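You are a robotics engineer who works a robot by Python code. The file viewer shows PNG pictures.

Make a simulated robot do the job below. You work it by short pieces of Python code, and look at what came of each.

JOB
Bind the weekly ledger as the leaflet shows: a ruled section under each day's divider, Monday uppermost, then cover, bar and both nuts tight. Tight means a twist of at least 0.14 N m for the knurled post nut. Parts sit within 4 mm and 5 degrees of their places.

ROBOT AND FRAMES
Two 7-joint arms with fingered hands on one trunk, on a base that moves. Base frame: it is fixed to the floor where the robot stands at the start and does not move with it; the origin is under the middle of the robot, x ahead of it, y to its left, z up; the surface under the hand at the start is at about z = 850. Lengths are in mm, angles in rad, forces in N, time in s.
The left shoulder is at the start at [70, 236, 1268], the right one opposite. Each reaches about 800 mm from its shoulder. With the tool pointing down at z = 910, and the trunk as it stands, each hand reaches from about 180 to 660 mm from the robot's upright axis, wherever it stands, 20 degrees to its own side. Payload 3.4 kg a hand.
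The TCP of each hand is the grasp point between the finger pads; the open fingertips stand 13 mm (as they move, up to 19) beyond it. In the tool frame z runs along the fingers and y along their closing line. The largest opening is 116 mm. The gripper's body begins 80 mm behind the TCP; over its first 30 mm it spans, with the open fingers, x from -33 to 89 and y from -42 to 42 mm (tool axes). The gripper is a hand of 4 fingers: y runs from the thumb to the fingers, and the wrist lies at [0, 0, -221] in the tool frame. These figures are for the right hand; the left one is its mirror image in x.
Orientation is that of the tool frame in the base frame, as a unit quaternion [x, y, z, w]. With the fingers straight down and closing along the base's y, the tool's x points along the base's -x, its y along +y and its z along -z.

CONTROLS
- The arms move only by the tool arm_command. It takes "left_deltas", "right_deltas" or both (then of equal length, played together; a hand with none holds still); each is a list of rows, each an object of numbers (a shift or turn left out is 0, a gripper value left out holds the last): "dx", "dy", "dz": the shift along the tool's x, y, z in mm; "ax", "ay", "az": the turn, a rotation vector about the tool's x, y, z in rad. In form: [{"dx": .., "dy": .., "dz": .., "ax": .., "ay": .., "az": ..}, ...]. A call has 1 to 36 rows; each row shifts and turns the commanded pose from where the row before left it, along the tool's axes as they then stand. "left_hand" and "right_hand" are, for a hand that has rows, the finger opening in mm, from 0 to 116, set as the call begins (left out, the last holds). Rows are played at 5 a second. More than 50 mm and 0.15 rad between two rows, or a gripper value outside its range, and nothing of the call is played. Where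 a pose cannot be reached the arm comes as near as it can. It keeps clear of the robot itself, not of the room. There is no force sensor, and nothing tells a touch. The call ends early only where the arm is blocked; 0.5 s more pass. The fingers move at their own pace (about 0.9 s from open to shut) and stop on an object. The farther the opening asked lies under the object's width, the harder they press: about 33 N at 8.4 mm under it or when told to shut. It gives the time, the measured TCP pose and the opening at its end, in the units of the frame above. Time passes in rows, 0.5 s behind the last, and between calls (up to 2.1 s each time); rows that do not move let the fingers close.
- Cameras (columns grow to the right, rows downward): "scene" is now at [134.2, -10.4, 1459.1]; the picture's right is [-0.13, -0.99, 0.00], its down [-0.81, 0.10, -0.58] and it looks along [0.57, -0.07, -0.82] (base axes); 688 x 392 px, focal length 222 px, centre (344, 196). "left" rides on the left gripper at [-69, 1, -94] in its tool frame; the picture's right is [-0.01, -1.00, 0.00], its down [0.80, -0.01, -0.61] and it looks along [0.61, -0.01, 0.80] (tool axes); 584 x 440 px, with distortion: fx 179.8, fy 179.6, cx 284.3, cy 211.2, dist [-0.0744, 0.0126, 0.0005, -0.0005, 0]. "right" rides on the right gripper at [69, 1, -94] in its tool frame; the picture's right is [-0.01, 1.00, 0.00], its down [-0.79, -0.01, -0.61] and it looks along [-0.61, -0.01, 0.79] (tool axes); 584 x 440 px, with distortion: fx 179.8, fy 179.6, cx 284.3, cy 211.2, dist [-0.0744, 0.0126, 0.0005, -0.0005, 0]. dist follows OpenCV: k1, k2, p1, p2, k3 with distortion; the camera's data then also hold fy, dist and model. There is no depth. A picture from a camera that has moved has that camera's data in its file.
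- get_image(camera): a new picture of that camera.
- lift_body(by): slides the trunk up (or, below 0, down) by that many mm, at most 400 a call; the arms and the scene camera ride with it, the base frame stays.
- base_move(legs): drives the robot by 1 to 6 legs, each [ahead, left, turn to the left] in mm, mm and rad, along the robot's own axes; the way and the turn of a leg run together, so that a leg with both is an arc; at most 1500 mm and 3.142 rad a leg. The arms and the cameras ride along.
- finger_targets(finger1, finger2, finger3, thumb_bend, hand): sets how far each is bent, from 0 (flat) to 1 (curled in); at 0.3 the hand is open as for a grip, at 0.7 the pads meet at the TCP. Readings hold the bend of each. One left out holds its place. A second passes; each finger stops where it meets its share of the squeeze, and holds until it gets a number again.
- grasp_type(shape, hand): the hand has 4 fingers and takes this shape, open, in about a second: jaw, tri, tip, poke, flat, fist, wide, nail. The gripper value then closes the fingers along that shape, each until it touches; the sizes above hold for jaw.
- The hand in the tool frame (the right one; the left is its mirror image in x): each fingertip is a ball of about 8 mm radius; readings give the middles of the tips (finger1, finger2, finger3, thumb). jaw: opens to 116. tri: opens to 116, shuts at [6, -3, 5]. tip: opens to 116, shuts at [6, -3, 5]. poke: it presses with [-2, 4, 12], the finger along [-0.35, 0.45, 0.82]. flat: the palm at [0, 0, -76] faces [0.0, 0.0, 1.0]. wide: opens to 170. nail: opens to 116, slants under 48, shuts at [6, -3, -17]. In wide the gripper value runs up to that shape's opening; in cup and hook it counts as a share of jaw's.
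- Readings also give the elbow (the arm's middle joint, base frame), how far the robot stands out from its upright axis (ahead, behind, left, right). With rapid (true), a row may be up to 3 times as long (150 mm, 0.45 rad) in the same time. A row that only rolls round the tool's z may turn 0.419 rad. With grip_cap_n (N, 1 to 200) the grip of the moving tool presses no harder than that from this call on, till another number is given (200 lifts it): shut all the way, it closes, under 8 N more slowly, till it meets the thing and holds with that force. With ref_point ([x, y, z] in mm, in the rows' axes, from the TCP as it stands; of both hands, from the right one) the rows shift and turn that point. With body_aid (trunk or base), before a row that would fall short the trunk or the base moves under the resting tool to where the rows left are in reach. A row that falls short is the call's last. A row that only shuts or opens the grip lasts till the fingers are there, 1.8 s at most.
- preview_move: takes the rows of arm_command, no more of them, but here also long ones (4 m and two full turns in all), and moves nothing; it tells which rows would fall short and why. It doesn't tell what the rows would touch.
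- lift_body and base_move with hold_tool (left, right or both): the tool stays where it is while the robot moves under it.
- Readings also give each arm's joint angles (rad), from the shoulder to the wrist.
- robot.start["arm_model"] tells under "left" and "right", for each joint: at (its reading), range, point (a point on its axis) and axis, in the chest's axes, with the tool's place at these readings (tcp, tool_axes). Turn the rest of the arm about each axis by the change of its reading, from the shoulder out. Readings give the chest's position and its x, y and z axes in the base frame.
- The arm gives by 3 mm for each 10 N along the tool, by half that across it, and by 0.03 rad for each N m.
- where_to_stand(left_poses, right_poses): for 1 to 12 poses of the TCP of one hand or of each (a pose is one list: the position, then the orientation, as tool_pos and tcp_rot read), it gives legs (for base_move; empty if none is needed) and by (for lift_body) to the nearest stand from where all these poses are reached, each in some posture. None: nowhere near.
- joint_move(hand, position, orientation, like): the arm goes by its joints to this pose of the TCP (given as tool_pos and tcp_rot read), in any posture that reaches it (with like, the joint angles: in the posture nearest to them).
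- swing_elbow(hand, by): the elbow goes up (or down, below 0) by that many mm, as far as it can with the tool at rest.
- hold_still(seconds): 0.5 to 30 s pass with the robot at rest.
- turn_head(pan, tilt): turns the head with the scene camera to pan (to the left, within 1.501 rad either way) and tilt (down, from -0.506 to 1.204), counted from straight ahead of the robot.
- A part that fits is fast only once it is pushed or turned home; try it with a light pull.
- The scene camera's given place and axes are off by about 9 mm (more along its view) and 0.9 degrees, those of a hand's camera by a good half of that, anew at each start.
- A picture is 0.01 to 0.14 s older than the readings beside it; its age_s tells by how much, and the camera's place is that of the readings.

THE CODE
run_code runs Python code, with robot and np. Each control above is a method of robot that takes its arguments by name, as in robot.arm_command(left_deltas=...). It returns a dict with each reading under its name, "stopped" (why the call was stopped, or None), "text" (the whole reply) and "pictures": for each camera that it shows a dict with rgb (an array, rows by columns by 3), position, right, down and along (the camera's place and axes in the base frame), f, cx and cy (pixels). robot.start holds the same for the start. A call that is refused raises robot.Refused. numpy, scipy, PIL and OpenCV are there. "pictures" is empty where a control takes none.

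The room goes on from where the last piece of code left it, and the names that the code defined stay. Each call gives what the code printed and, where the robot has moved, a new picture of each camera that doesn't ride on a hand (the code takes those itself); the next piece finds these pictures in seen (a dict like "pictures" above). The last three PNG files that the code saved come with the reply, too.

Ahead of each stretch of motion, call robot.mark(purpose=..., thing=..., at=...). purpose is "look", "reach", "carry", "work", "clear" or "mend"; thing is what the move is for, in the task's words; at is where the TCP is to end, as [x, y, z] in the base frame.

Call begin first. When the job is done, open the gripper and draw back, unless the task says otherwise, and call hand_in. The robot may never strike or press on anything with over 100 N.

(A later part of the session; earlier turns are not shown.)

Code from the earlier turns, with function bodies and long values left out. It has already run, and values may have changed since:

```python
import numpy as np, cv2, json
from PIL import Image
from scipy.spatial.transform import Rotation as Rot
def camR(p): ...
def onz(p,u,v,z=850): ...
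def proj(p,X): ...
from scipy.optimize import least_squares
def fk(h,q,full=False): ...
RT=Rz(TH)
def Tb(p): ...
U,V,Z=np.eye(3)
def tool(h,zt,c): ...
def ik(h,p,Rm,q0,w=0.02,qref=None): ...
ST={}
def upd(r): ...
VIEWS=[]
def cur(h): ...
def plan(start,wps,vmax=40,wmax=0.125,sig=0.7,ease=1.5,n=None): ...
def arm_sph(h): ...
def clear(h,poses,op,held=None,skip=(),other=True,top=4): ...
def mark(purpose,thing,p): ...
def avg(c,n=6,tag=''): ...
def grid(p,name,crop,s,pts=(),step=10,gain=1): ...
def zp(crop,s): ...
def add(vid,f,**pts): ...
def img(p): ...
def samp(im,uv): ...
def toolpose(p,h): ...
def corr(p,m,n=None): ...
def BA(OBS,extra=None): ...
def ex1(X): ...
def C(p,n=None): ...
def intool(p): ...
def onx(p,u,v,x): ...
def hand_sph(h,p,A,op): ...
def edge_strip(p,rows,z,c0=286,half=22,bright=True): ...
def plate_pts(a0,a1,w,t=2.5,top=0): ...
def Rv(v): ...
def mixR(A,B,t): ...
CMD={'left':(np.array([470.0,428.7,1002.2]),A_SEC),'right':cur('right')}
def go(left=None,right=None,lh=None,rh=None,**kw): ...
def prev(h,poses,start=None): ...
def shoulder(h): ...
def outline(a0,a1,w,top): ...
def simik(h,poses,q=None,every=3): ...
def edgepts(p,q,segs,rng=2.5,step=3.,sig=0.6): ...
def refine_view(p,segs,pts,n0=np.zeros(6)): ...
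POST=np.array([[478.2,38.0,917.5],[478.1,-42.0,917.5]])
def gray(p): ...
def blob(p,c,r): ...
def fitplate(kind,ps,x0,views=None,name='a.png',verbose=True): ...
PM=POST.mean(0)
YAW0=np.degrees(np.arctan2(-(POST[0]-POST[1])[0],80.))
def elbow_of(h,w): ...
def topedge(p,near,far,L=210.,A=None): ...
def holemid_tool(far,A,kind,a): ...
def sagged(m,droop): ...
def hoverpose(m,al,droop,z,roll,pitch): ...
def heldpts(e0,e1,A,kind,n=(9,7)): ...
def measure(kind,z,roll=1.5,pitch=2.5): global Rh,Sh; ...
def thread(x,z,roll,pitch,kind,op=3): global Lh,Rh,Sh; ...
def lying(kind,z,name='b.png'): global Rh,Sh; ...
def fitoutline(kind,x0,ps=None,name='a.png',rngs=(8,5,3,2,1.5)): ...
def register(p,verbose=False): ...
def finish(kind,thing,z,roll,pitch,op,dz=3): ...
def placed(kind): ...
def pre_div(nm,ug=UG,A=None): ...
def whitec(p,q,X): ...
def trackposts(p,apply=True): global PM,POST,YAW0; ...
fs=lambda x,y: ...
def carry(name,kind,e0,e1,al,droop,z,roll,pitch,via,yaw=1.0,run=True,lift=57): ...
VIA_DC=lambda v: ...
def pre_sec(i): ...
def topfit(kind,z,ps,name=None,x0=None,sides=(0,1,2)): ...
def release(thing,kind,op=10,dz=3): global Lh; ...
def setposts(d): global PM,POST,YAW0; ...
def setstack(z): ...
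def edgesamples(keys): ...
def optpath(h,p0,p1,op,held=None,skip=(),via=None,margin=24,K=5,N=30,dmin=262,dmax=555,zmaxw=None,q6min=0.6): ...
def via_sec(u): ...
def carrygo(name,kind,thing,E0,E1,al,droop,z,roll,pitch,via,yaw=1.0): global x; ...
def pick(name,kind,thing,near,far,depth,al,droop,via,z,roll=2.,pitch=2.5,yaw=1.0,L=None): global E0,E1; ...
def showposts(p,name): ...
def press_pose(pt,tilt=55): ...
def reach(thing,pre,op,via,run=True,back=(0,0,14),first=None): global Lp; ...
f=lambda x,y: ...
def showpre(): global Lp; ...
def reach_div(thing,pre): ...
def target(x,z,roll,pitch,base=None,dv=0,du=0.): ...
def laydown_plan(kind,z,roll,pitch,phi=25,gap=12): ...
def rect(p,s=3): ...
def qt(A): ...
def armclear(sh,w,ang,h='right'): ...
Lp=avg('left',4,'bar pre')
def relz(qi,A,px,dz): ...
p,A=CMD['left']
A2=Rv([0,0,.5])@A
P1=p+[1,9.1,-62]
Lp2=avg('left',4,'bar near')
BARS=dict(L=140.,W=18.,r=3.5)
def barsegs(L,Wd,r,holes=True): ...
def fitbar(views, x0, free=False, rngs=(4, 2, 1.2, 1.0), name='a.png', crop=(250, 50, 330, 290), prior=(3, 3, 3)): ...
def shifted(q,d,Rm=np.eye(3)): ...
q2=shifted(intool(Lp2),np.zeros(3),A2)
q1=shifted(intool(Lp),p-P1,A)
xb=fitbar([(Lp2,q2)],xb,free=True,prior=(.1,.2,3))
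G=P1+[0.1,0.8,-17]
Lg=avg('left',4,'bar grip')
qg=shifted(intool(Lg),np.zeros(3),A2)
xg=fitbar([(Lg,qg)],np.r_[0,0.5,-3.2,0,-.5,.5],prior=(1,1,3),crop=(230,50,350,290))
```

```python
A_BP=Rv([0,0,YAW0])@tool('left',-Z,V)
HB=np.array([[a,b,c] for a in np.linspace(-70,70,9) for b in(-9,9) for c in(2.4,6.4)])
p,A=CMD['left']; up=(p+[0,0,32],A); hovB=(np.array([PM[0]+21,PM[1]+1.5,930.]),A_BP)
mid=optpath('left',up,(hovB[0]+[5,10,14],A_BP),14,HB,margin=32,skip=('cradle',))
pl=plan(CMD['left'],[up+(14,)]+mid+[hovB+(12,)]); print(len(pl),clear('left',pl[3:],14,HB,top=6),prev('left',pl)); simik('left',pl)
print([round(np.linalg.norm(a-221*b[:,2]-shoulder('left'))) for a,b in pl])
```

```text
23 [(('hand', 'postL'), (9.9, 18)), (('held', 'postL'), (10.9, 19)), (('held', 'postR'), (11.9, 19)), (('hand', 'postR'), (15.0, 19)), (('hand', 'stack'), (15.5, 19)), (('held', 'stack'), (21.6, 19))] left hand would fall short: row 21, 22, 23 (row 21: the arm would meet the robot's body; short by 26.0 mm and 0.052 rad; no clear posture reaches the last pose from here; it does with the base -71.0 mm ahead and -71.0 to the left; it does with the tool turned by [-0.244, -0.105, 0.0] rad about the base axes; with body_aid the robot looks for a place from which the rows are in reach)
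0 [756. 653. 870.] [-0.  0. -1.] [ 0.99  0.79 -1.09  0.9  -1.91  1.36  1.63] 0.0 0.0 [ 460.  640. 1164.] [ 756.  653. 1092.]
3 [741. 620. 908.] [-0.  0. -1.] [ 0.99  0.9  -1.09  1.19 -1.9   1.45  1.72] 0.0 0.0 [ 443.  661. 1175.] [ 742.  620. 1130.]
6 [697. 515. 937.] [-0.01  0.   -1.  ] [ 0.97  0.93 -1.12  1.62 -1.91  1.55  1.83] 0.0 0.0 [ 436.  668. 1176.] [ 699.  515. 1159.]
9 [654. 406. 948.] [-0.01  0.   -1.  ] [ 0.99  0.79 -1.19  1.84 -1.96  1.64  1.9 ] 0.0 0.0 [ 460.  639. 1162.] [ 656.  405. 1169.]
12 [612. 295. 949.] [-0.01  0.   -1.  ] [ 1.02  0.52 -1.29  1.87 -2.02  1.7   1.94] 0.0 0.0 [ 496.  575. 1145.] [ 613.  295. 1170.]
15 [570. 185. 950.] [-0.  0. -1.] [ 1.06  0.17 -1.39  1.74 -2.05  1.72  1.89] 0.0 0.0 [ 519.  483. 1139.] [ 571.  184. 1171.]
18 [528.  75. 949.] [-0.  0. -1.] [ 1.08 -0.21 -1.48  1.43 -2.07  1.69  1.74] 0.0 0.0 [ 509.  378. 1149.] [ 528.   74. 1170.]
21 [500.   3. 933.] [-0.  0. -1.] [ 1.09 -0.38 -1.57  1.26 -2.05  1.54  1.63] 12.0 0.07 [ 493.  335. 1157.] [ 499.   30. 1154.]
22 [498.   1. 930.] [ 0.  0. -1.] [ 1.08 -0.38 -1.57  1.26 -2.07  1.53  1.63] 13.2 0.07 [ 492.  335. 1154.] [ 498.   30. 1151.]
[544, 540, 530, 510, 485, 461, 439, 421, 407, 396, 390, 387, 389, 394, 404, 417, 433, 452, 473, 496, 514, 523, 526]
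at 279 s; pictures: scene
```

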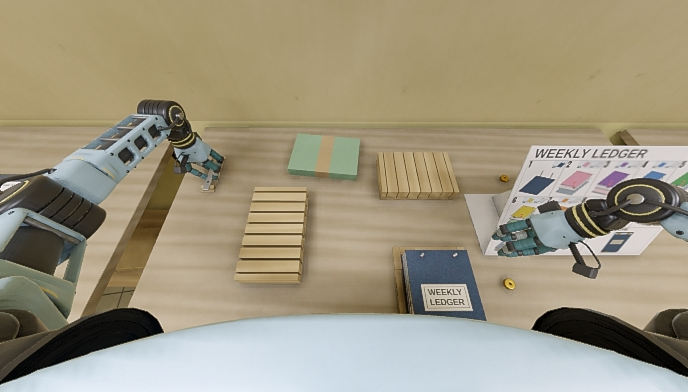

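```python
def chest():
    Rc=RT.T@np.array(ST['chest axes']).T; return Tb(ST['chest position']),Rc
def shoulder(h,ch=None):
    c,Rc=ch or chest(); return c+Rc@np.array([65.7,236 if h=='left' else -236,0])
def elbow_of(h,w):
    sh=shoulder(h);d=w-sh;D=np.linalg.norm(d,axis=1,keepdims=True);n=d/D;a=(275**2-305**2+D*D)/(2*D);r=np.sqrt(np.maximum(275**2-a*a,1))
    e=chest()[1]@np.array([70,260 if h=='left' else -260,0.]);e=e-n*(n@e)[:,None];e/=np.linalg.norm(e,axis=1,keepdims=True)
    return sh+n*a+e*r
def simik(h,poses,q=None,every=3,ch=None,show=True):
    qq=np.array(ST[h+'_joint angles'] if q is None else q); out=[]
    for i,(p,A) in enumerate(poses):
        c,Rc=ch[i] if isinstance(ch,list) else (ch or chest())
        qq,e,er=ik(h,Rc.T@(p-c),Rc.T@A,qq); pts=fk(h,qq,True)[2]@Rc.T+c; out.append((qq,pts[3],pts[5],e))
        if show and (i%every==0 or i==len(poses)-1): print(i,p.round(),A[:,2].round(2),qq.round(2),round(e,1),round(er,2),pts[3].round(),pts[5].round(),round(np.linalg.norm(pts[5]-shoulder(h,(c,Rc)))))
    return out
c0,Rc0=chest(); print(c0.round(1),np.degrees(Rot.from_matrix(Rc0).as_rotvec()).round(2))
cF=np.array([210,-80,c0[2]+145]); RF=Rv([0,0,25])
hov2=(np.array([PM[0]+22,PM[1]+1.5,952.]),A_BP)
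rideB=(np.r_[(c0+RF.T@(hov2[0]-cF))[:2],952],RF.T@A_BP); print(rideB[0])
mid=optpath('left',up,rideB,14,HB,margin=35,skip=('cradle',))
pl=plan(CMD['left'],[up+(14,)]+mid); print(len(pl),clear('left',pl[3:],14,HB,top=4),prev('left',pl)); o=simik('left',pl,every=4)
chs=[(c0+[0,0,145*s],Rc0) for s in np.linspace(0,1,6)]
o=simik('left',[rideB]*6,o[-1][0],ch=chs,every=5)
o=simik('left',[hov2,(np.r_[PM[:2],912],A_BP)],o[-1][0],ch=(cF,RF),every=1)
chs+=[(c0+[0,0,145]+(cF-c0-[0,0,145])*s,Rv([0,0,25*s])) for s in np.linspace(0,1,16)]
print('right'); o=simik('right',[CMD['right']]*22,ch=chs)
```

```text
[ 211.3  227.1 1268.2] [ 0.01  0.12 -0.12]
[507.67 178.12 952.  ]
20 [(('hand', 'cradle'), (26.5, 0)), (('held', 'cradle'), (32.6, 0)), (('hand', 'srack'), (34.1, 4)), (('held', 'srack'), (40.8, 4))] every row is in reach
0 [756. 653. 870.] [ 0. -0. -1.] [ 0.99  0.8  -1.09  0.91 -1.91  1.36  1.63] 0.0 0.0 [ 460.  641. 1164.] [ 756.  653. 1092.] 544
4 [728. 595. 919.] [ 0. -0. -1.] [ 0.97  0.95 -1.09  1.35 -1.89  1.47  1.67] 0.0 0.0 [ 434.  671. 1178.] [ 727.  596. 1140.] 486
8 [669. 478. 948.] [ 0.   -0.01 -1.  ] [ 0.97  0.96 -1.14  1.81 -1.9   1.57  1.61] 0.0 0.0 [ 432.  672. 1179.] [ 668.  480. 1170.] 403
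12 [606. 361. 953.] [ 0.   -0.01 -1.  ] [ 1.    0.76 -1.26  2.02 -1.97  1.65  1.52] 0.0 0.0 [ 465.  632. 1159.] [ 606.  362. 1174.] 356
16 [543. 244. 952.] [-0. -0. -1.] [ 1.05  0.41 -1.41  2.02 -2.03  1.72  1.38] 0.0 0.0 [ 507.  545. 1141.] [ 543.  244. 1174.] 357
19 [508. 178. 952.] [-0. -0. -1.] [ 1.07  0.17 -1.49  1.92 -2.04  1.73  1.26] 0.0 0.0 [ 520.  481. 1139.] [ 508.  178. 1173.] 378
0 [508. 178. 952.] [ 0.  0. -1.] [ 1.07  0.17 -1.49  1.92 -2.04  1.73  1.26] 0.0 0.0 [ 520.  481. 1139.] [ 508.  178. 1173.] 378
5 [508. 178. 952.] [ 0.  0. -1.] [ 0.89  0.15 -1.7   1.63 -2.26  1.42  1.14] 0.0 0.0 [ 489.  475. 1238.] [ 508.  178. 1173.] 438
0 [499.   1. 952.] [ 0.  0. -1.] [ 0.89  0.15 -1.7   1.63 -2.26  1.41  1.14] 0.0 0.0 [ 357.  262. 1239.] [ 499.    1. 1173.] 438
1 [477.  -1. 912.] [ 0.  0. -1.] [ 0.82  0.15 -1.76  1.58 -2.34  1.34  1.16] 0.0 0.0 [ 344.  258. 1223.] [ 477.   -1. 1133.] 446
right
0 [ 489. -138.  955.] [ 0.    0.37 -0.93] [ 0.96  1.9  -1.46  2.18 -1.25  1.    1.66] 0.0 0.0 [ 227. -277. 1306.] [ 489. -220. 1160.] 318
3 [ 489. -138.  955.] [ 0.    0.37 -0.93] [ 0.86  1.71 -1.6   2.02 -1.34  0.78  1.62] 0.0 0.0 [ 268. -284. 1361.] [ 489. -220. 1160.] 357
6 [ 489. -138.  955.] [ 0.    0.37 -0.93] [ 0.79  1.56 -1.67  1.86 -1.33  0.66  1.56] 0.0 0.0 [ 297. -282. 1390.] [ 489. -220. 1160.] 392
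9 [ 489. -138.  955.] [ 0.    0.37 -0.93] [ 0.75  1.6  -1.71  2.03 -1.56  0.53  1.88] 0.0 0.0 [ 333. -336. 1395.] [ 489. -220. 1160.] 354
12 [ 489. -138.  955.] [ 0.    0.37 -0.93] [ 0.71  1.58 -1.75  2.16 -1.91  0.46  2.31] 0.0 0.0 [ 376. -384. 1391.] [ 489. -220. 1160.] 323
15 [ 489. -138.  955.] [ 0.    0.37 -0.93] [ 0.68  1.52 -1.77  2.25 -2.31  0.48  2.79] 0.0 0.0 [ 427. -425. 1378.] [ 489. -220. 1160.] 301
18 [ 489. -138.  955.] [ 0.    0.37 -0.93] [-0.2   1.38 -0.87  2.31 -2.51  0.65  2.98] 0.1 0.0 [ 446. -465. 1337.] [ 489. -220. 1160.] 287
21 [ 489. -138.  955.] [ 0.    0.37 -0.93] [-0.41  1.12 -0.63  2.32 -2.61  0.87  2.98] 0.0 0.0 [ 441. -496. 1281.] [ 489. -220. 1160.] 284
at 279 s; pictures: scene
```

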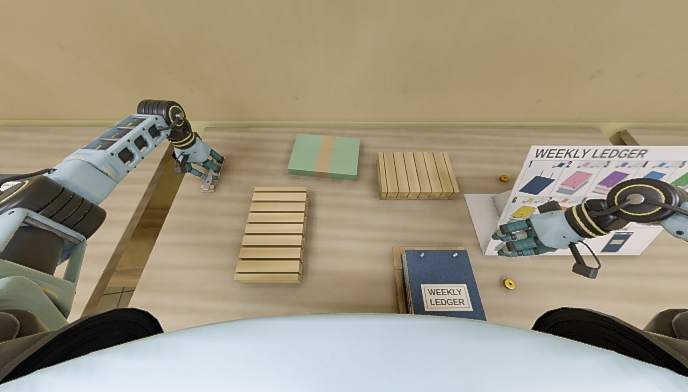

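```python
def AH(h,deg): return tool(h,-Z,[np.cos(np.radians(deg)),np.sin(np.radians(deg)),0])
N1=np.array([417,-186,861.])
pr,Ar=CMD['right']; h0=np.degrees(np.arctan2(Ar[1,0],Ar[0,0]))%360; print('cam heading',h0)
tilt=Ar@AH('right',h0).T; HN1=400
def rpose(s):
    k=min(1,s*1.6); k=k*k*(3-2*k)
    return (pr+(np.r_[N1[:2],922]-pr)*np.array([k,k,s]),mixR(tilt,np.eye(3),k)@AH('right',h0+(HN1-h0)*s))
plr=plan(CMD['right'],[rpose(s) for s in np.linspace(0,1,9)[1:]],wmax=0.142,sig=.3,ease=1.2)
chU=(c0+[0,0,145],Rc0)
o=simik('right',[CMD['right']]*6,ch=chs[:6],show=False)
print(len(plr),clear('right',plr,26)); o=simik('right',plr,o[-1][0],ch=chU,every=5)
o=simik('right',[plr[-1]]*16,o[-1][0],ch=chs[6:],every=5)
print('grasp, carry'); o=simik('right',[(N1+[0,0,2],plr[-1][1]),(N1+[0,10,50],AH('right',60)),(N1+[30,80,72],AH('right',110)),(POST[1]+[0,0,14],AH('right',160))],o[-1][0],ch=(cF,RF),every=1)
```

```text
cam heading 180.20838901736795
29 [(('hand', 'leaflet'), (24.6, 1)), (('hand', 'nut1'), (47.2, 28)), (('hand', 'stack'), (57.0, 4)), (('hand', 'table'), (59.5, 28))]
0 [ 488. -139.  954.] [ 0.    0.37 -0.93] [ 0.79  1.56 -1.67  1.86 -1.34  0.66  1.52] 0.0 0.0 [ 297. -282. 1389.] [ 488. -220. 1160.] 391
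5 [ 472. -150.  948.] [-0.    0.29 -0.96] [ 0.78  1.59 -1.69  1.92 -1.53  0.64  0.98] 0.0 0.0 [ 290. -283. 1394.] [ 473. -213. 1161.] 379
10 [ 443. -169.  943.] [-0.    0.14 -0.99] [ 0.73  1.64 -1.71  2.02 -1.88  0.62  0.6 ] 0.0 0.0 [ 279. -284. 1404.] [ 443. -199. 1162.] 356
15 [ 421. -183.  937.] [-0.    0.02 -1.  ] [ 0.69  1.66 -1.73  2.07 -2.15  0.65  0.14] 0.0 0.0 [ 275. -284. 1407.] [ 422. -188. 1158.] 344
20 [ 417. -186.  931.] [ 0.  0. -1.] [ 0.65  1.65 -1.72  2.07 -2.22  0.65 -0.49] 0.0 0.0 [ 277. -284. 1405.] [ 417. -186. 1152.] 345
25 [ 417. -186.  925.] [ 0.  0. -1.] [ 0.62  1.63 -1.71  2.05 -2.23  0.64 -1.18] 0.0 0.0 [ 280. -284. 1401.] [ 417. -186. 1146.] 350
28 [ 417. -186.  922.] [ 0.  0. -1.] [ 0.61  1.62 -1.7   2.04 -2.23  0.63 -1.51] 0.0 0.0 [ 282. -284. 1399.] [ 417. -186. 1143.] 352
0 [ 417. -186.  922.] [ 0.  0. -1.] [ 0.61  1.62 -1.7   2.04 -2.24  0.63 -1.51] 0.0 0.0 [ 283. -283. 1399.] [ 417. -186. 1143.] 352
5 [ 417. -186.  922.] [ 0.  0. -1.] [ 0.54  1.55 -1.79  2.24 -2.65  0.75 -0.92] 0.0 0.0 [ 362. -368. 1382.] [ 417. -186. 1143.] 303
10 [ 417. -186.  922.] [ 0.  0. -1.] [ 0.48  1.34 -1.8   2.34 -2.83  1.   -0.53] 0.0 0.0 [ 450. -424. 1331.] [ 417. -186. 1143.] 280
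15 [ 417. -186.  922.] [ 0.  0. -1.] [ 0.56  1.05 -1.87  2.31 -2.82  1.22 -0.22] 0.0 0.0 [ 535. -435. 1274.] [ 417. -186. 1143.] 285
grasp, carry
0 [ 417. -186.  863.] [ 0.  0. -1.] [ 0.61  0.91 -1.99  2.08 -2.84  1.07 -0.15] 0.0 0.0 [ 543. -406. 1253.] [ 417. -186. 1084.] 342
1 [ 417. -176.  911.] [-0. -0. -1.] [ 0.75  0.95 -2.07  2.26 -2.79  1.18 -0.45] 0.0 0.0 [ 560. -406. 1273.] [ 417. -176. 1132.] 299
2 [ 447. -106.  933.] [-0. -0. -1.] [ 1.05  0.7  -2.14  2.2  -2.49  1.19 -1.24] 0.0 0.0 [ 606. -329. 1288.] [ 447. -106. 1154.] 314
3 [477. -41. 932.] [-0. -0. -1.] [ 1.24  0.44 -2.19  2.   -2.24  1.07 -2.09] 0.0 0.0 [ 625. -252. 1315.] [ 477.  -41. 1153.] 361
at 279 s; pictures: none, as the robot has not moved
```

```python
LIFT=110; cM=np.array([c0[0],-30,c0[2]+LIFT])
chs=[(c0+[0,0,LIFT*s],Rc0) for s in np.linspace(0,1,6)]+[(c0+[0,0,LIFT]+(cM-c0-[0,0,LIFT])*s,Rc0) for s in np.linspace(0,1,16)]
print('right'); o=simik('right',[CMD['right']]*22,ch=chs,every=5); qR=o[-1][0]
HN1=400
plr=plan(CMD['right'],[rpose(s) for s in np.linspace(0,1,9)[1:]],wmax=0.142,sig=.3,ease=1.2)
o=simik('right',plr,qR,ch=(cM,Rc0),every=7)
print('grasp, carry'); o=simik('right',[(N1+[0,0,2],plr[-1][1]),(N1+[0,10,50],AH('right',60)),(N1+[30,80,72],AH('right',110)),(POST[1]+[0,0,14],AH('right',150))],o[-1][0],ch=(cM,Rc0),every=1)
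print('left'); rideB=(hov2[0]+[0,c0[1]-cM[1],0],A_BP)
p,A=CMD['left']; st=(p+[0,0,LIFT],A); pl=plan(st,[rideB])
o=simik('left',pl+[(np.r_[PM[0],rideB[0][1],912],A_BP)],ch=chs[5],every=5); print(clear('left',pl,14,HB))
```

```text
right
0 [ 489. -138.  955.] [ 0.    0.37 -0.93] [ 0.96  1.9  -1.46  2.18 -1.25  1.    1.66] 0.0 0.0 [ 227. -277. 1306.] [ 489. -220. 1160.] 318
5 [ 489. -138.  955.] [ 0.    0.37 -0.93] [ 0.83  1.65 -1.63  1.96 -1.34  0.73  1.6 ] 0.0 0.0 [ 280. -284. 1373.] [ 489. -220. 1160.] 370
10 [ 489. -138.  955.] [ 0.    0.37 -0.93] [ 0.83  1.57 -1.63  2.11 -1.61  0.7   1.96] 0.0 0.0 [ 296. -351. 1357.] [ 489. -220. 1160.] 336
15 [ 489. -138.  955.] [ 0.    0.37 -0.93] [ 0.83  1.38 -1.63  2.22 -1.93  0.75  2.4 ] 0.0 0.0 [ 334. -426. 1323.] [ 489. -220. 1160.] 309
20 [ 489. -138.  955.] [ 0.    0.37 -0.93] [ 0.81  1.11 -1.61  2.23 -2.17  0.88  2.75] 0.0 0.0 [ 382. -481. 1276.] [ 489. -220. 1160.] 306
21 [ 489. -138.  955.] [ 0.    0.37 -0.93] [ 0.81  1.05 -1.61  2.23 -2.2   0.91  2.81] 0.0 0.0 [ 392. -489. 1266.] [ 489. -220. 1160.] 308
0 [ 488. -139.  954.] [ 0.    0.37 -0.93] [ 0.82  1.05 -1.62  2.23 -2.2   0.92  2.76] 0.0 0.0 [ 393. -489. 1267.] [ 488. -220. 1160.] 307
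7 [ 461. -157.  946.] [-0.    0.23 -0.97] [ 0.94  1.02 -1.82  2.29 -2.33  1.02  1.98] 0.0 0.0 [ 407. -485. 1275.] [ 461. -208. 1161.] 291
14 [ 424. -182.  938.] [-0.    0.04 -1.  ] [ 1.08  0.92 -2.06  2.36 -2.45  1.2   1.26] 0.0 0.0 [ 433. -469. 1279.] [ 424. -189. 1159.] 275
21 [ 417. -186.  930.] [ 0.  0. -1.] [ 1.27  0.8  -2.29  2.34 -2.45  1.14  0.45] 0.0 0.0 [ 467. -448. 1299.] [ 417. -186. 1151.] 279
28 [ 417. -186.  922.] [ 0.  0. -1.] [ 1.45  0.62 -2.5   2.32 -2.44  0.99 -0.25] 0.0 0.0 [ 504. -412. 1328.] [ 417. -186. 1143.] 285
grasp, carry
0 [ 417. -186.  863.] [ 0.  0. -1.] [ 1.29  0.55 -2.5   2.11 -2.52  0.91 -0.24] 0.0 0.0 [ 502. -395. 1289.] [ 417. -186. 1084.] 335
1 [ 417. -176.  911.] [-0. -0. -1.] [ 1.47  0.5  -2.55  2.27 -2.43  0.93 -0.5 ] 0.0 0.0 [ 521. -382. 1331.] [ 417. -176. 1132.] 297
2 [ 447. -106.  933.] [-0. -0. -1.] [ 1.65  0.13 -2.5   2.16 -2.12  0.79 -1.28] 0.0 0.0 [ 551. -285. 1378.] [ 447. -106. 1154.] 324
3 [477. -41. 932.] [-0. -0. -1.] [ 1.66 -0.07 -2.42  1.93 -1.84  0.74 -2.11] 0.0 0.0 [ 549. -228. 1382.] [ 477.  -41. 1153.] 377
left
0 [749. 643. 975.] [ 0. -0. -1.] [ 0.96  0.82 -1.1   0.98 -1.91  1.35  1.64] 0.0 0.0 [ 454.  645. 1272.] [ 749.  643. 1197.] 537
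5 [656. 499. 967.] [ 0. -0. -1.] [ 0.82  0.96 -1.21  1.7  -2.02  1.36  1.67] 0.0 0.0 [ 416.  671. 1264.] [ 656.  499. 1188.] 425
10 [561. 353. 958.] [ 0. -0. -1.] [ 0.8   0.75 -1.4   1.99 -2.23  1.46  1.61] 0.0 0.0 [ 439.  628. 1229.] [ 561.  353. 1179.] 363
15 [477. 258. 912.] [ 0.  0. -1.] [ 0.74  0.45 -1.62  1.93 -2.42  1.47  1.54] 0.0 0.0 [ 451.  557. 1186.] [ 477.  258. 1133.] 377
[(('hand', 'srack'), (45.0, 11)), (('held', 'srack'), (47.5, 14)), (('hand', 'table'), (89.5, 14)), (('hand', 'cradle'), (92.1, 1))]
at 279 s; pictures: none, as the robot has not moved
```

```python
mark('carry','bar',np.r_[PM[:2],912])
z0=cur('left')[0].copy(); r=robot.lift_body(by=LIFT,hold_tool='right'); upd(r); print(r['stopped'],ST['chest position'],ST['left_opening'],(cur('left')[0]-z0).round(1),(cur('right')[0]-CMD['right'][0]).round(1))
CMD['left']=(CMD['left'][0]+[0,0,LIFT],CMD['left'][1])
Lg=avg('left',2,'bar up'); xg=fitbar([(Lg,shifted(intool(Lg),np.zeros(3),A2))],xg,prior=(1,1,3),crop=(230,50,350,290))
pl=plan(CMD['left'],[rideB]); t=prev('left',pl); print(t)
if t.startswith('every') and ST['left_opening']>10:
    go(left=pl)
    r=robot.base_move(legs=[[0,float(cM[1]-c0[1]),0]],hold_tool='right'); upd(r); print(r['stopped'],ST['robot x, y, heading'],chest()[0].round(1),ST['right_joint angles'])
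    for h in('left','right'): print(h,cur(h)[0].round(1),CMD[h][0].round(1),np.degrees(Rot.from_matrix(cur(h)[1]@CMD[h][1].T).as_rotvec()).round(2))
    Lp=avg('left',4,'bar hover'); grid(Lp,'b.png',(180,40,400,300),4,step=20);
```

```text
None [281.3, 133.7, 1375.7] 14.8 [ -0.8   1.  109.6] [ 0.5 -2.  -0.5]
bar [  2.24   1.37  -3.6    0.39  -0.76  -0.07 140.    18.17   4.04] res 0.19
every row is in reach
left err [-2.3 -0.6  0.5] [-0.03  0.16 -0.05] open 14.9 q [0.799, 0.468, -1.552, 2.005, -2.332, 1.559, 1.531] elb [ 464.  561. 1200.]
rows 15 t 285.4 stopped None chest z 1378.1
None [183.9, -103.7, -0.38] [ 212.1  -30.1 1378.3] [0.792, 1.065, -1.604, 2.243, -2.213, 0.915, 2.813]
left [497.   -0.9 953.3] [499.4 258.  952. ] [-0.03  0.16 -0.05]
right [ 489.3 -141.3  955.2] [ 489.2 -137.9  954.7] [ 0.22  0.06 -0.1 ]
at 291 s; pictures: scene, a.png, b.png
```

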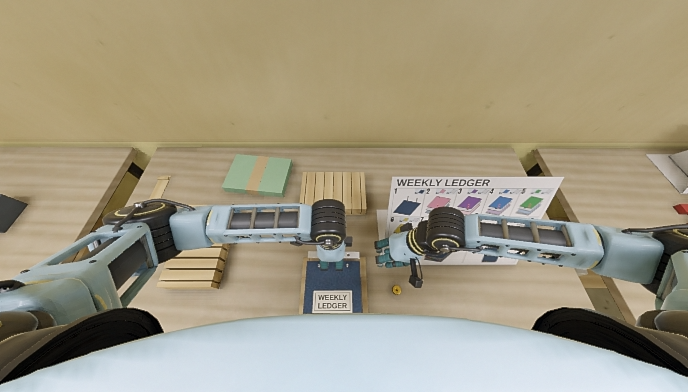

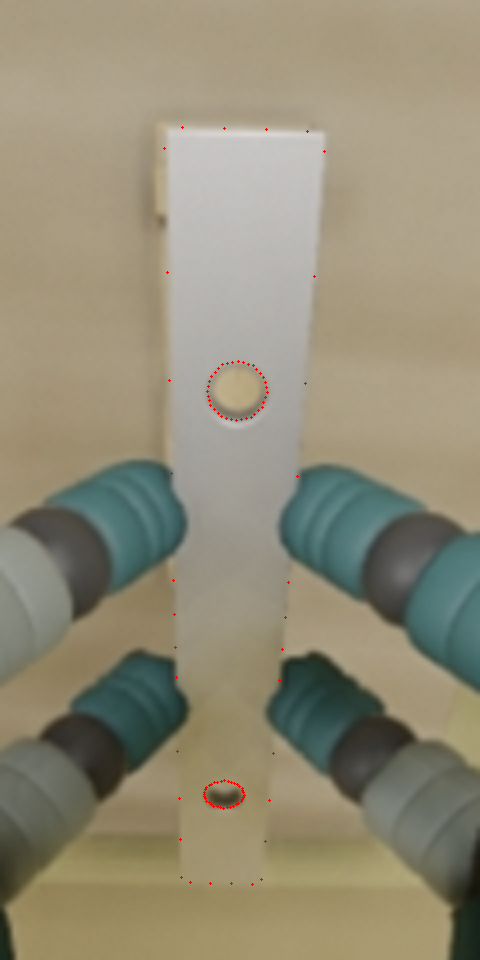

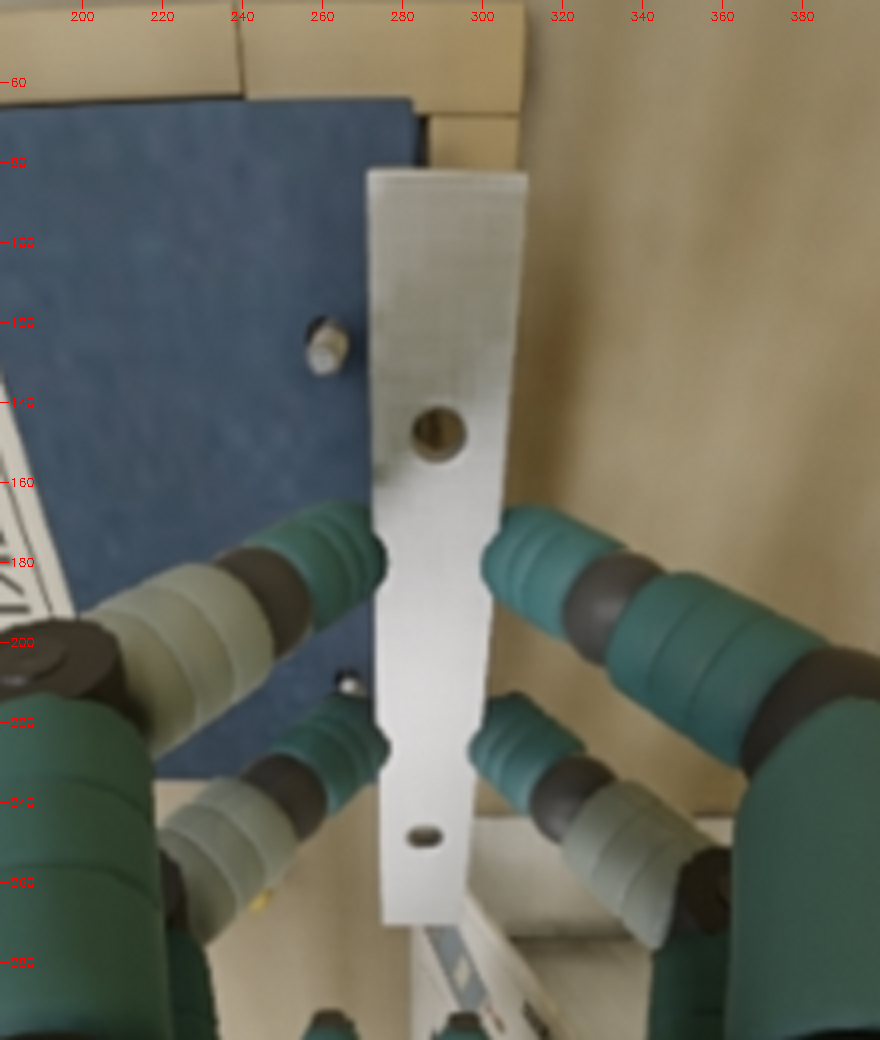

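```python
CMD['left']=(cur('left')[0]-[-2.3,-0.6,0.8],A_BP); CMD['right']=(cur('right')[0]-[0,0,.5],CMD['right'][1])
p,A=CMD['left']; qi=shifted(intool(Lp),np.zeros(3),A)
xg=fitbar([(Lp,qi)],np.r_[0.8,-1.4,-2.4,0,0,90],prior=(1,1,3),name=None)
for px in((260.6,129.2),(267.3,211.5)): print((onz(qi,*px,917.5-953)+cur('left')[0]).round(1))
P2=np.array([p[0]-5.5,p[1],928.]); print(clear('left',[(P2,A)],14,HB))
go(left=plan(CMD['left'],[(P2,A,10)],ease=1.2))
Lp2=avg('left',6,'bar close'); Rb=avg('right',4,'bar close')
Image.fromarray(np.hstack([grid(Lp2,None,(235,110,325,270),6,step=10),grid(Rb,None,(310,80,470,240),6,step=10)])).save('a.png')
```

```text
bar [ -0.62  -2.48  -2.48   0.05   0.18  89.22 140.    18.04   3.67] res 0.11
[478.   38.9 917.8]
[479.  -31.3 917.8]
[(('held', 'postL'), (6.2, 0)), (('held', 'postR'), (7.2, 0)), (('hand', 'postL'), (10.3, 0)), (('hand', 'postR'), (13.1, 0))]
left err [-1.7  0.8 -0.3] [-0.03  0.16 -0.05] open 14.8 q [0.763, 0.457, -1.587, 1.953, -2.382, 1.504, 1.527] elb [ 459.  304. 1192.]
rows 4 t 292.4 stopped None chest z 1378.1
at 292 s; pictures: scene, a.png
```

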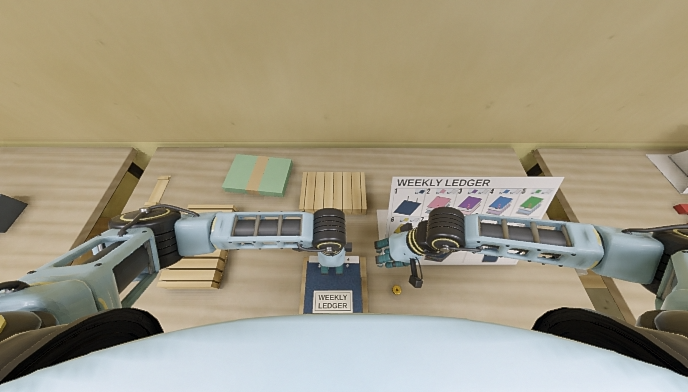

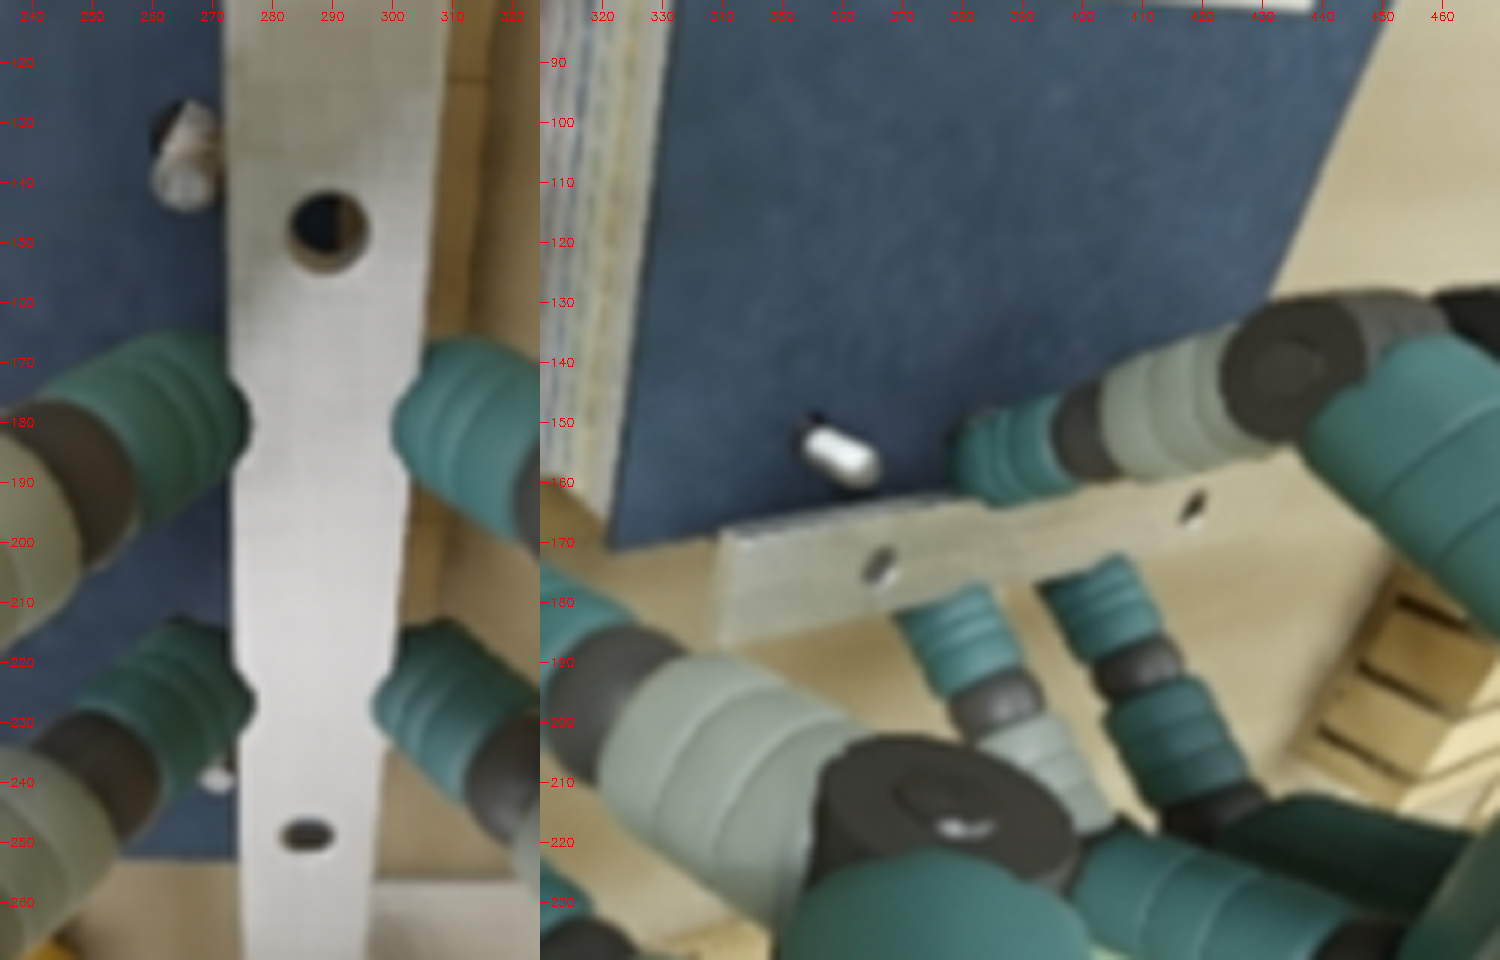

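```python
qi=shifted(intool(Lp2),np.zeros(3),A)
xg=fitbar([(Lp2,qi)],xg,prior=(1,1,3),name=None)
Hh=np.array([[40,0,0],[-40,0,0.]])@Rv(xg[3:6]).T+xg[:3]; print('holes',Hh.round(2))
for dz in(-9,-10,-11,-12):
    a,b=onz(qi,265.3,141.0,dz),onz(qi,271.0,239.3,dz); print(dz,a.round(2),b.round(2),round(np.linalg.norm(a-b),2))
tt=np.linspace(0,6.28,24); ring=lambda c,r,dz=0:c+np.c_[r*np.cos(tt),r*np.sin(tt),dz+0*tt]
a,b=onz(qi,265.3,141.0,-10.5),onz(qi,271.0,239.3,-10.5)
pts=[proj(qi,np.vstack([ring(c,1.8) for c in(a,b)])),proj(qi,np.vstack([ring(c,3,-1.5) for c in(a,b)]+[ring(c,3,-15) for c in(a,b)]))]
Image.fromarray(np.hstack([grid(Lp2,None,(254,122,280,150),26,pts,step=5),grid(Lp2,None,(258,224,284,252),26,pts,step=5)])).save('a.png')
qr=C(Rb); print('right cam: post R',onz(qr,363.3,158,917.5).round(1),'holes',[onz(qr,*px,925.5).round(1) for px in((366.2,174.2),(418.4,164.4))])
```

```text
bar [ -1.93  -3.77  -0.73  -0.01   0.34  89.09 140.    18.04   3.6 ] res 0.1
holes [[ -1.3   36.23  -0.89]
 [ -2.57 -43.76  -0.57]]
-9 [-14.77  37.74  -9.  ] [-14.83 -41.74  -9.  ] 79.48
-10 [-14.88  37.46 -10.  ] [-14.94 -42.79 -10.  ] 80.25
-11 [-14.99  37.17 -11.  ] [-15.05 -43.85 -11.  ] 81.02
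-12 [-15.1   36.88 -12.  ] [-15.16 -44.91 -12.  ] 81.79
right cam: post R [476.8 -40.3 917.5] holes [array([490.7, -39.4, 925.5]), array([491.7,  42.2, 925.5])]
at 292 s; pictures: a.png
```

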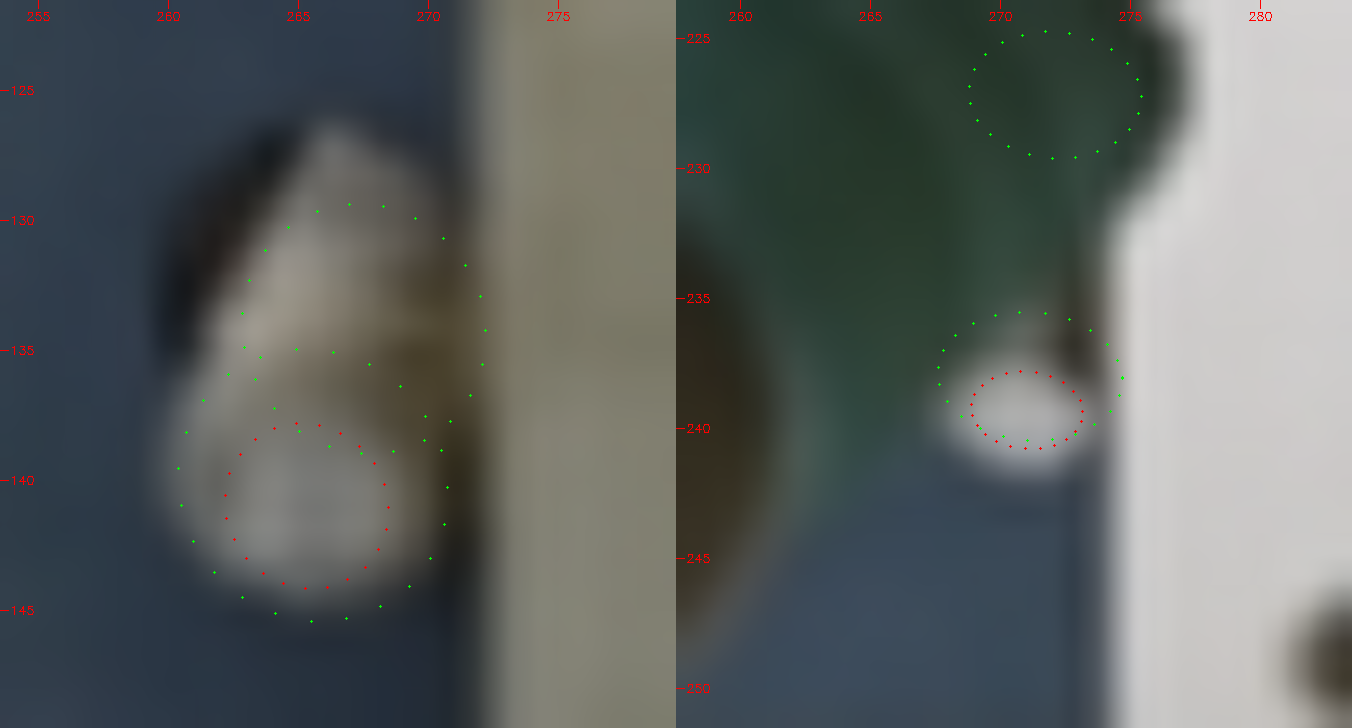

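```python
QI={h:None for h in('left','right')}
def fixcam(h):
    qs=[intool(p) for p in VIEWS if p['cam']==h]; q=dict(qs[-1])
    q['position']=np.median([a['position'] for a in qs],0); Rm=Rot.from_matrix([camR(a) for a in qs]).mean().as_matrix(); q['right'],q['down'],q['along']=Rm.T
    print(h,len(qs),q['position'].round(2),np.std([a['position'] for a in qs],0).round(2)); QI[h]=q
fixcam('left'); fixcam('right')
A3=Rv([0,0,.8])@A; P3=P2+[-13.1,1.0,-3]
go(left=plan(CMD['left'],[(P2+[-8,.6,-.5],mixR(A,A3,.6),6),(P3,A3,5)],ease=1))
Lp3=avg('left',6,'bar over'); Rb=avg('right',4,'bar over'); qi=shifted(QI['left'],np.zeros(3),A3)
xg=fitbar([(Lp3,qi)],np.r_[-.6,-2,-2.4,0,0,90],prior=(1,1,3),name=None); Hh=np.array([[40,0,0],[-40,0,0.]])@Rv(xg[3:6]).T+xg[:3]
pts=[proj(qi,np.vstack([ring(c,1.8,-6) for c in Hh])),proj(qi,np.vstack([ring(c,3,-7.5) for c in Hh]))]
Image.fromarray(np.hstack([grid(Lp3,None,(276,135,302,161),24,pts,step=5),grid(Lp3,None,(273,234,299,260),24,pts,step=5),grid(Rb,None,(335,130,413,208),8,step=10)])).save('a.png')
```

```text
left 66 [-69.71   1.31 -93.27] [1.   1.11 0.89]
right 64 [ 73.83  -0.42 -95.86] [0.62 0.76 0.8 ]
left err [-2.   0.7  2. ] [-0.13  0.22 -0.43] open 14.8 q [0.744, 0.466, -1.602, 1.979, -2.409, 1.51, 1.56] elb [ 453.  302. 1186.]
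rows 4 t 293.6 stopped None chest z 1378.1
bar [  0.51  -1.43  -2.06  -0.24   0.14  89.95 139.99  18.21   3.6 ] res 0.1
at 294 s; pictures: scene, a.png
```

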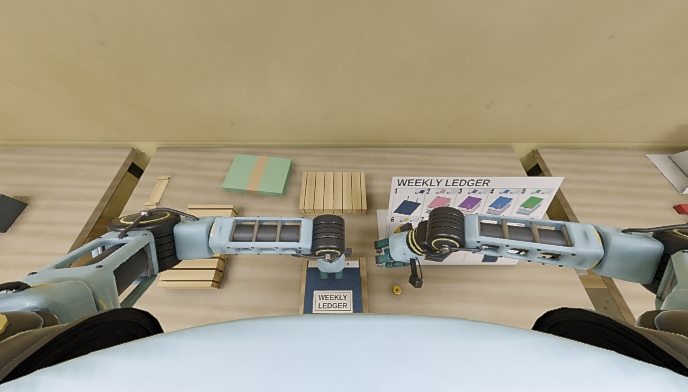

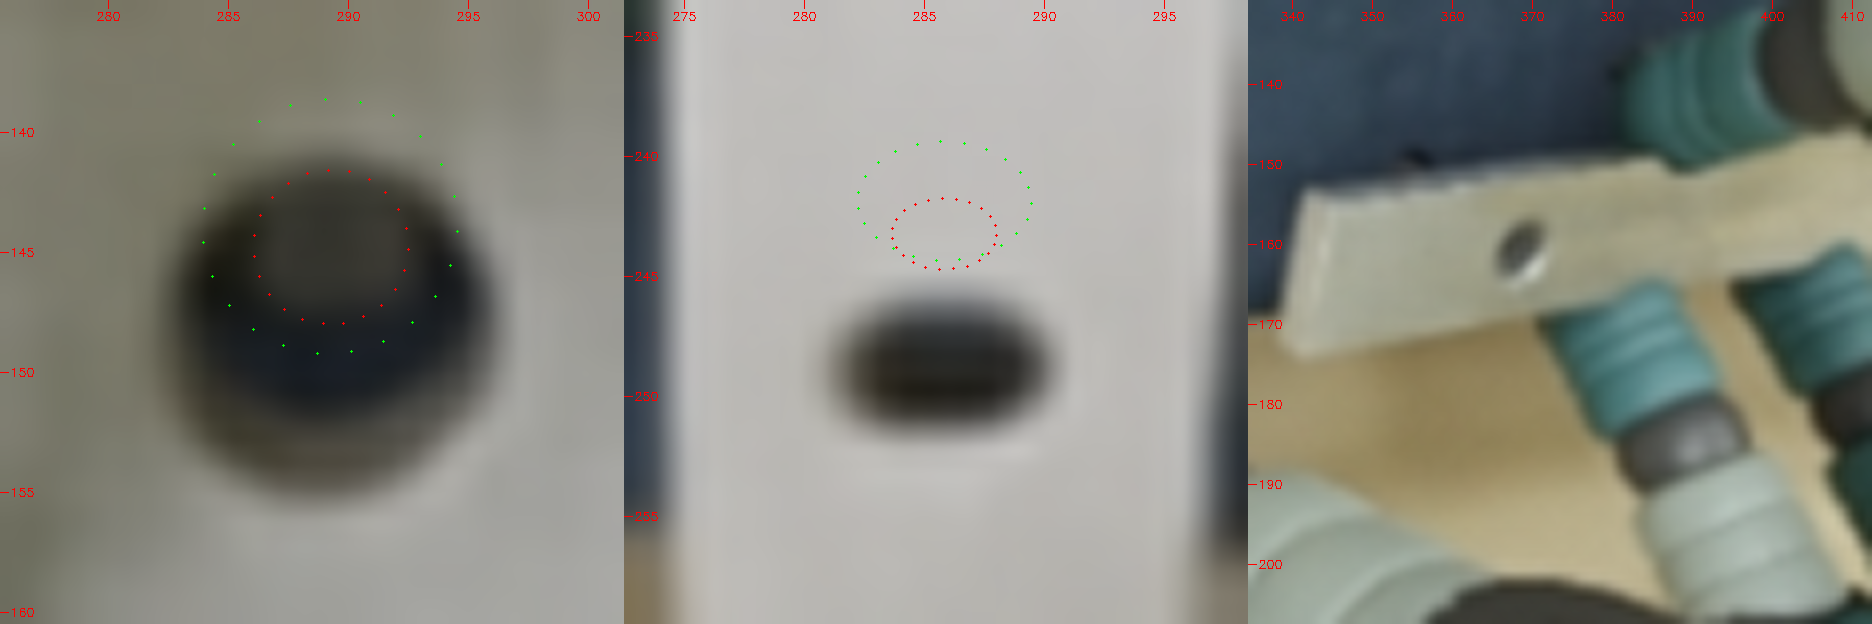

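```python
P4=np.r_[P3[:2],914.3]
go(left=plan(CMD['left'],[(P4,A3,4)],ease=1))
Lp4=avg('left',3,'bar on'); Rb=avg('right',3,'bar on')
Image.fromarray(np.hstack([grid(Lp4,None,(245,110,335,270),5,step=10),grid(Rb,None,(320,100,460,200),8,step=10)])).save('a.png'); print(ST['left_fingertips'])
```

```text
left err [-3.4  1.   3.3] [-0.13  0.22 -0.43] open 14.7 q [0.735, 0.463, -1.611, 1.955, -2.423, 1.485, 1.552] elb [ 453.  300. 1186.]
rows 4 t 294.6 stopped None chest z 1378.2
[[-18.6, 14.2, 3.9], [19.2, 14.6, 4.1], [18.8, -12.6, 3.7], [-17.5, -14.4, 3.6]]
at 295 s; pictures: scene, a.png
```

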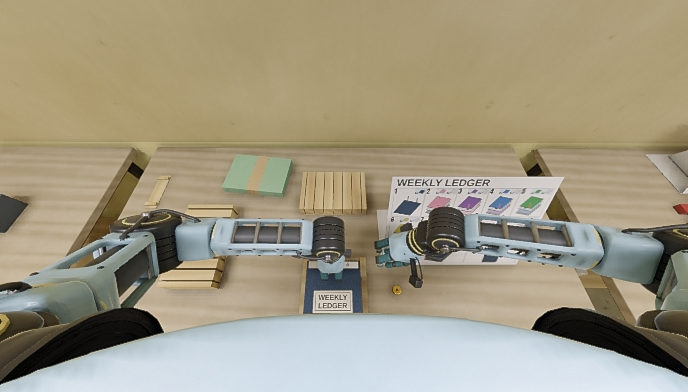

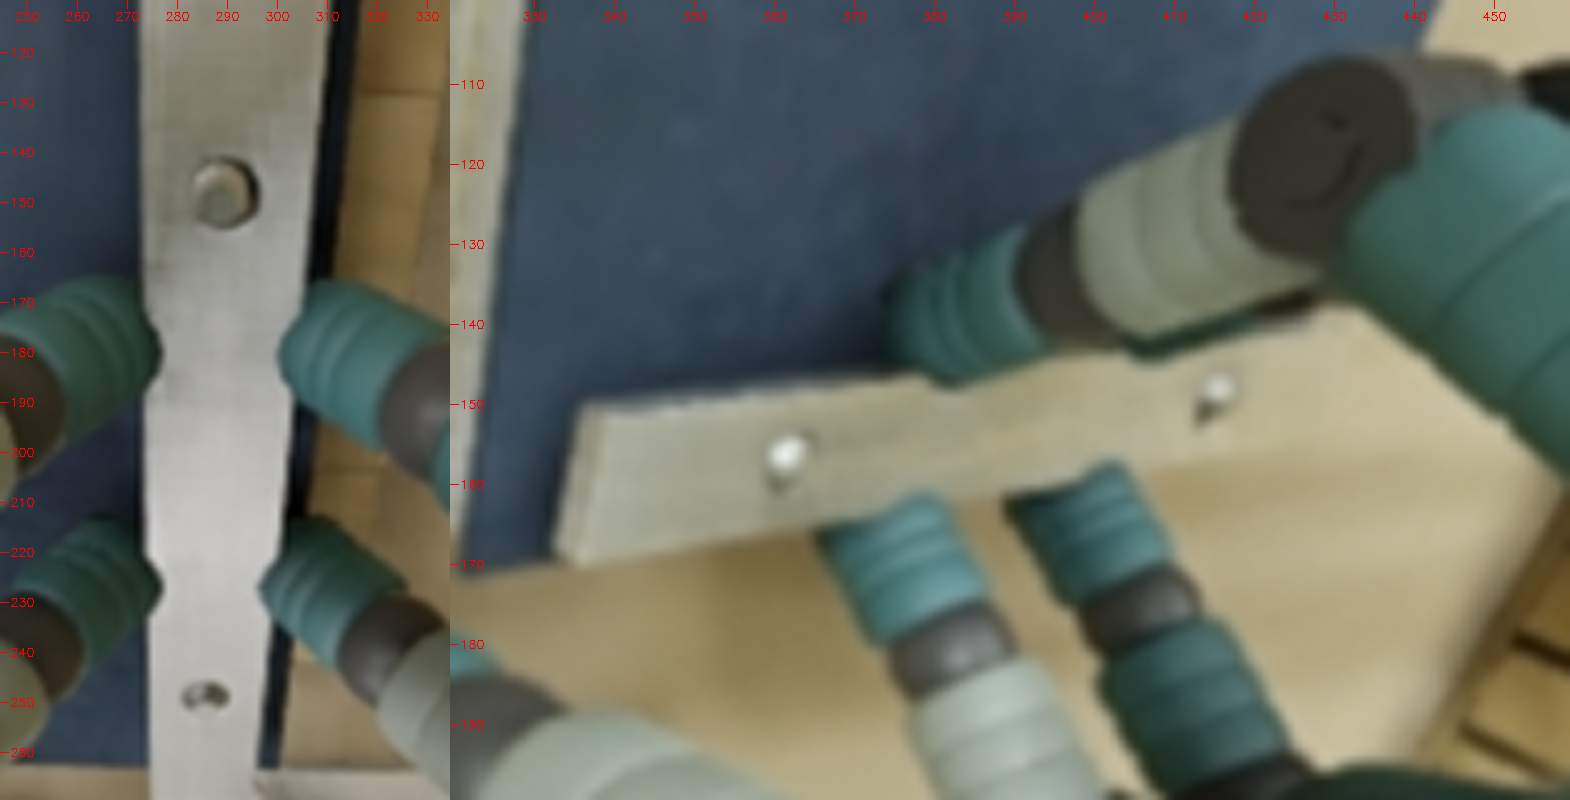

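```python
P5=P4+[-.2,0,-2]; go(left=[(P5,A3)])
mark('clear','bar',P5+[0,0,25]); go(left=[(P5,A3),(P5,A3),(P5+[0,0,3],A3),(P5+[0,0,12],A3),(P5+[0,3,25],A3)],lh=28)
Lp5=avg('left',4,'bar down'); Rb=avg('right',6,'bar down')
Image.fromarray(np.hstack([grid(Lp5,None,(245,70,335,270),4,step=10),grid(Rb,None,(305,90,445,190),8,step=10)])).save('a.png')
```

```text
left err [-2.8  0.2  1.8] [ 0.    0.   -0.37] open 13.5 q [0.731, 0.459, -1.614, 1.95, -2.428, 1.484, 1.555] elb [ 450.  302. 1186.]
rows 1 t 295.3 stopped None chest z 1378.8
left err [-2.1  1.6  1.4] [-0.03  0.16 -0.37] open 28.6 q [0.754, 0.483, -1.588, 2.021, -2.393, 1.534, 1.566] elb [ 452.  309. 1190.]
rows 5 t 297.5 stopped None chest z 1379.1
at 298 s; pictures: scene, a.png
```

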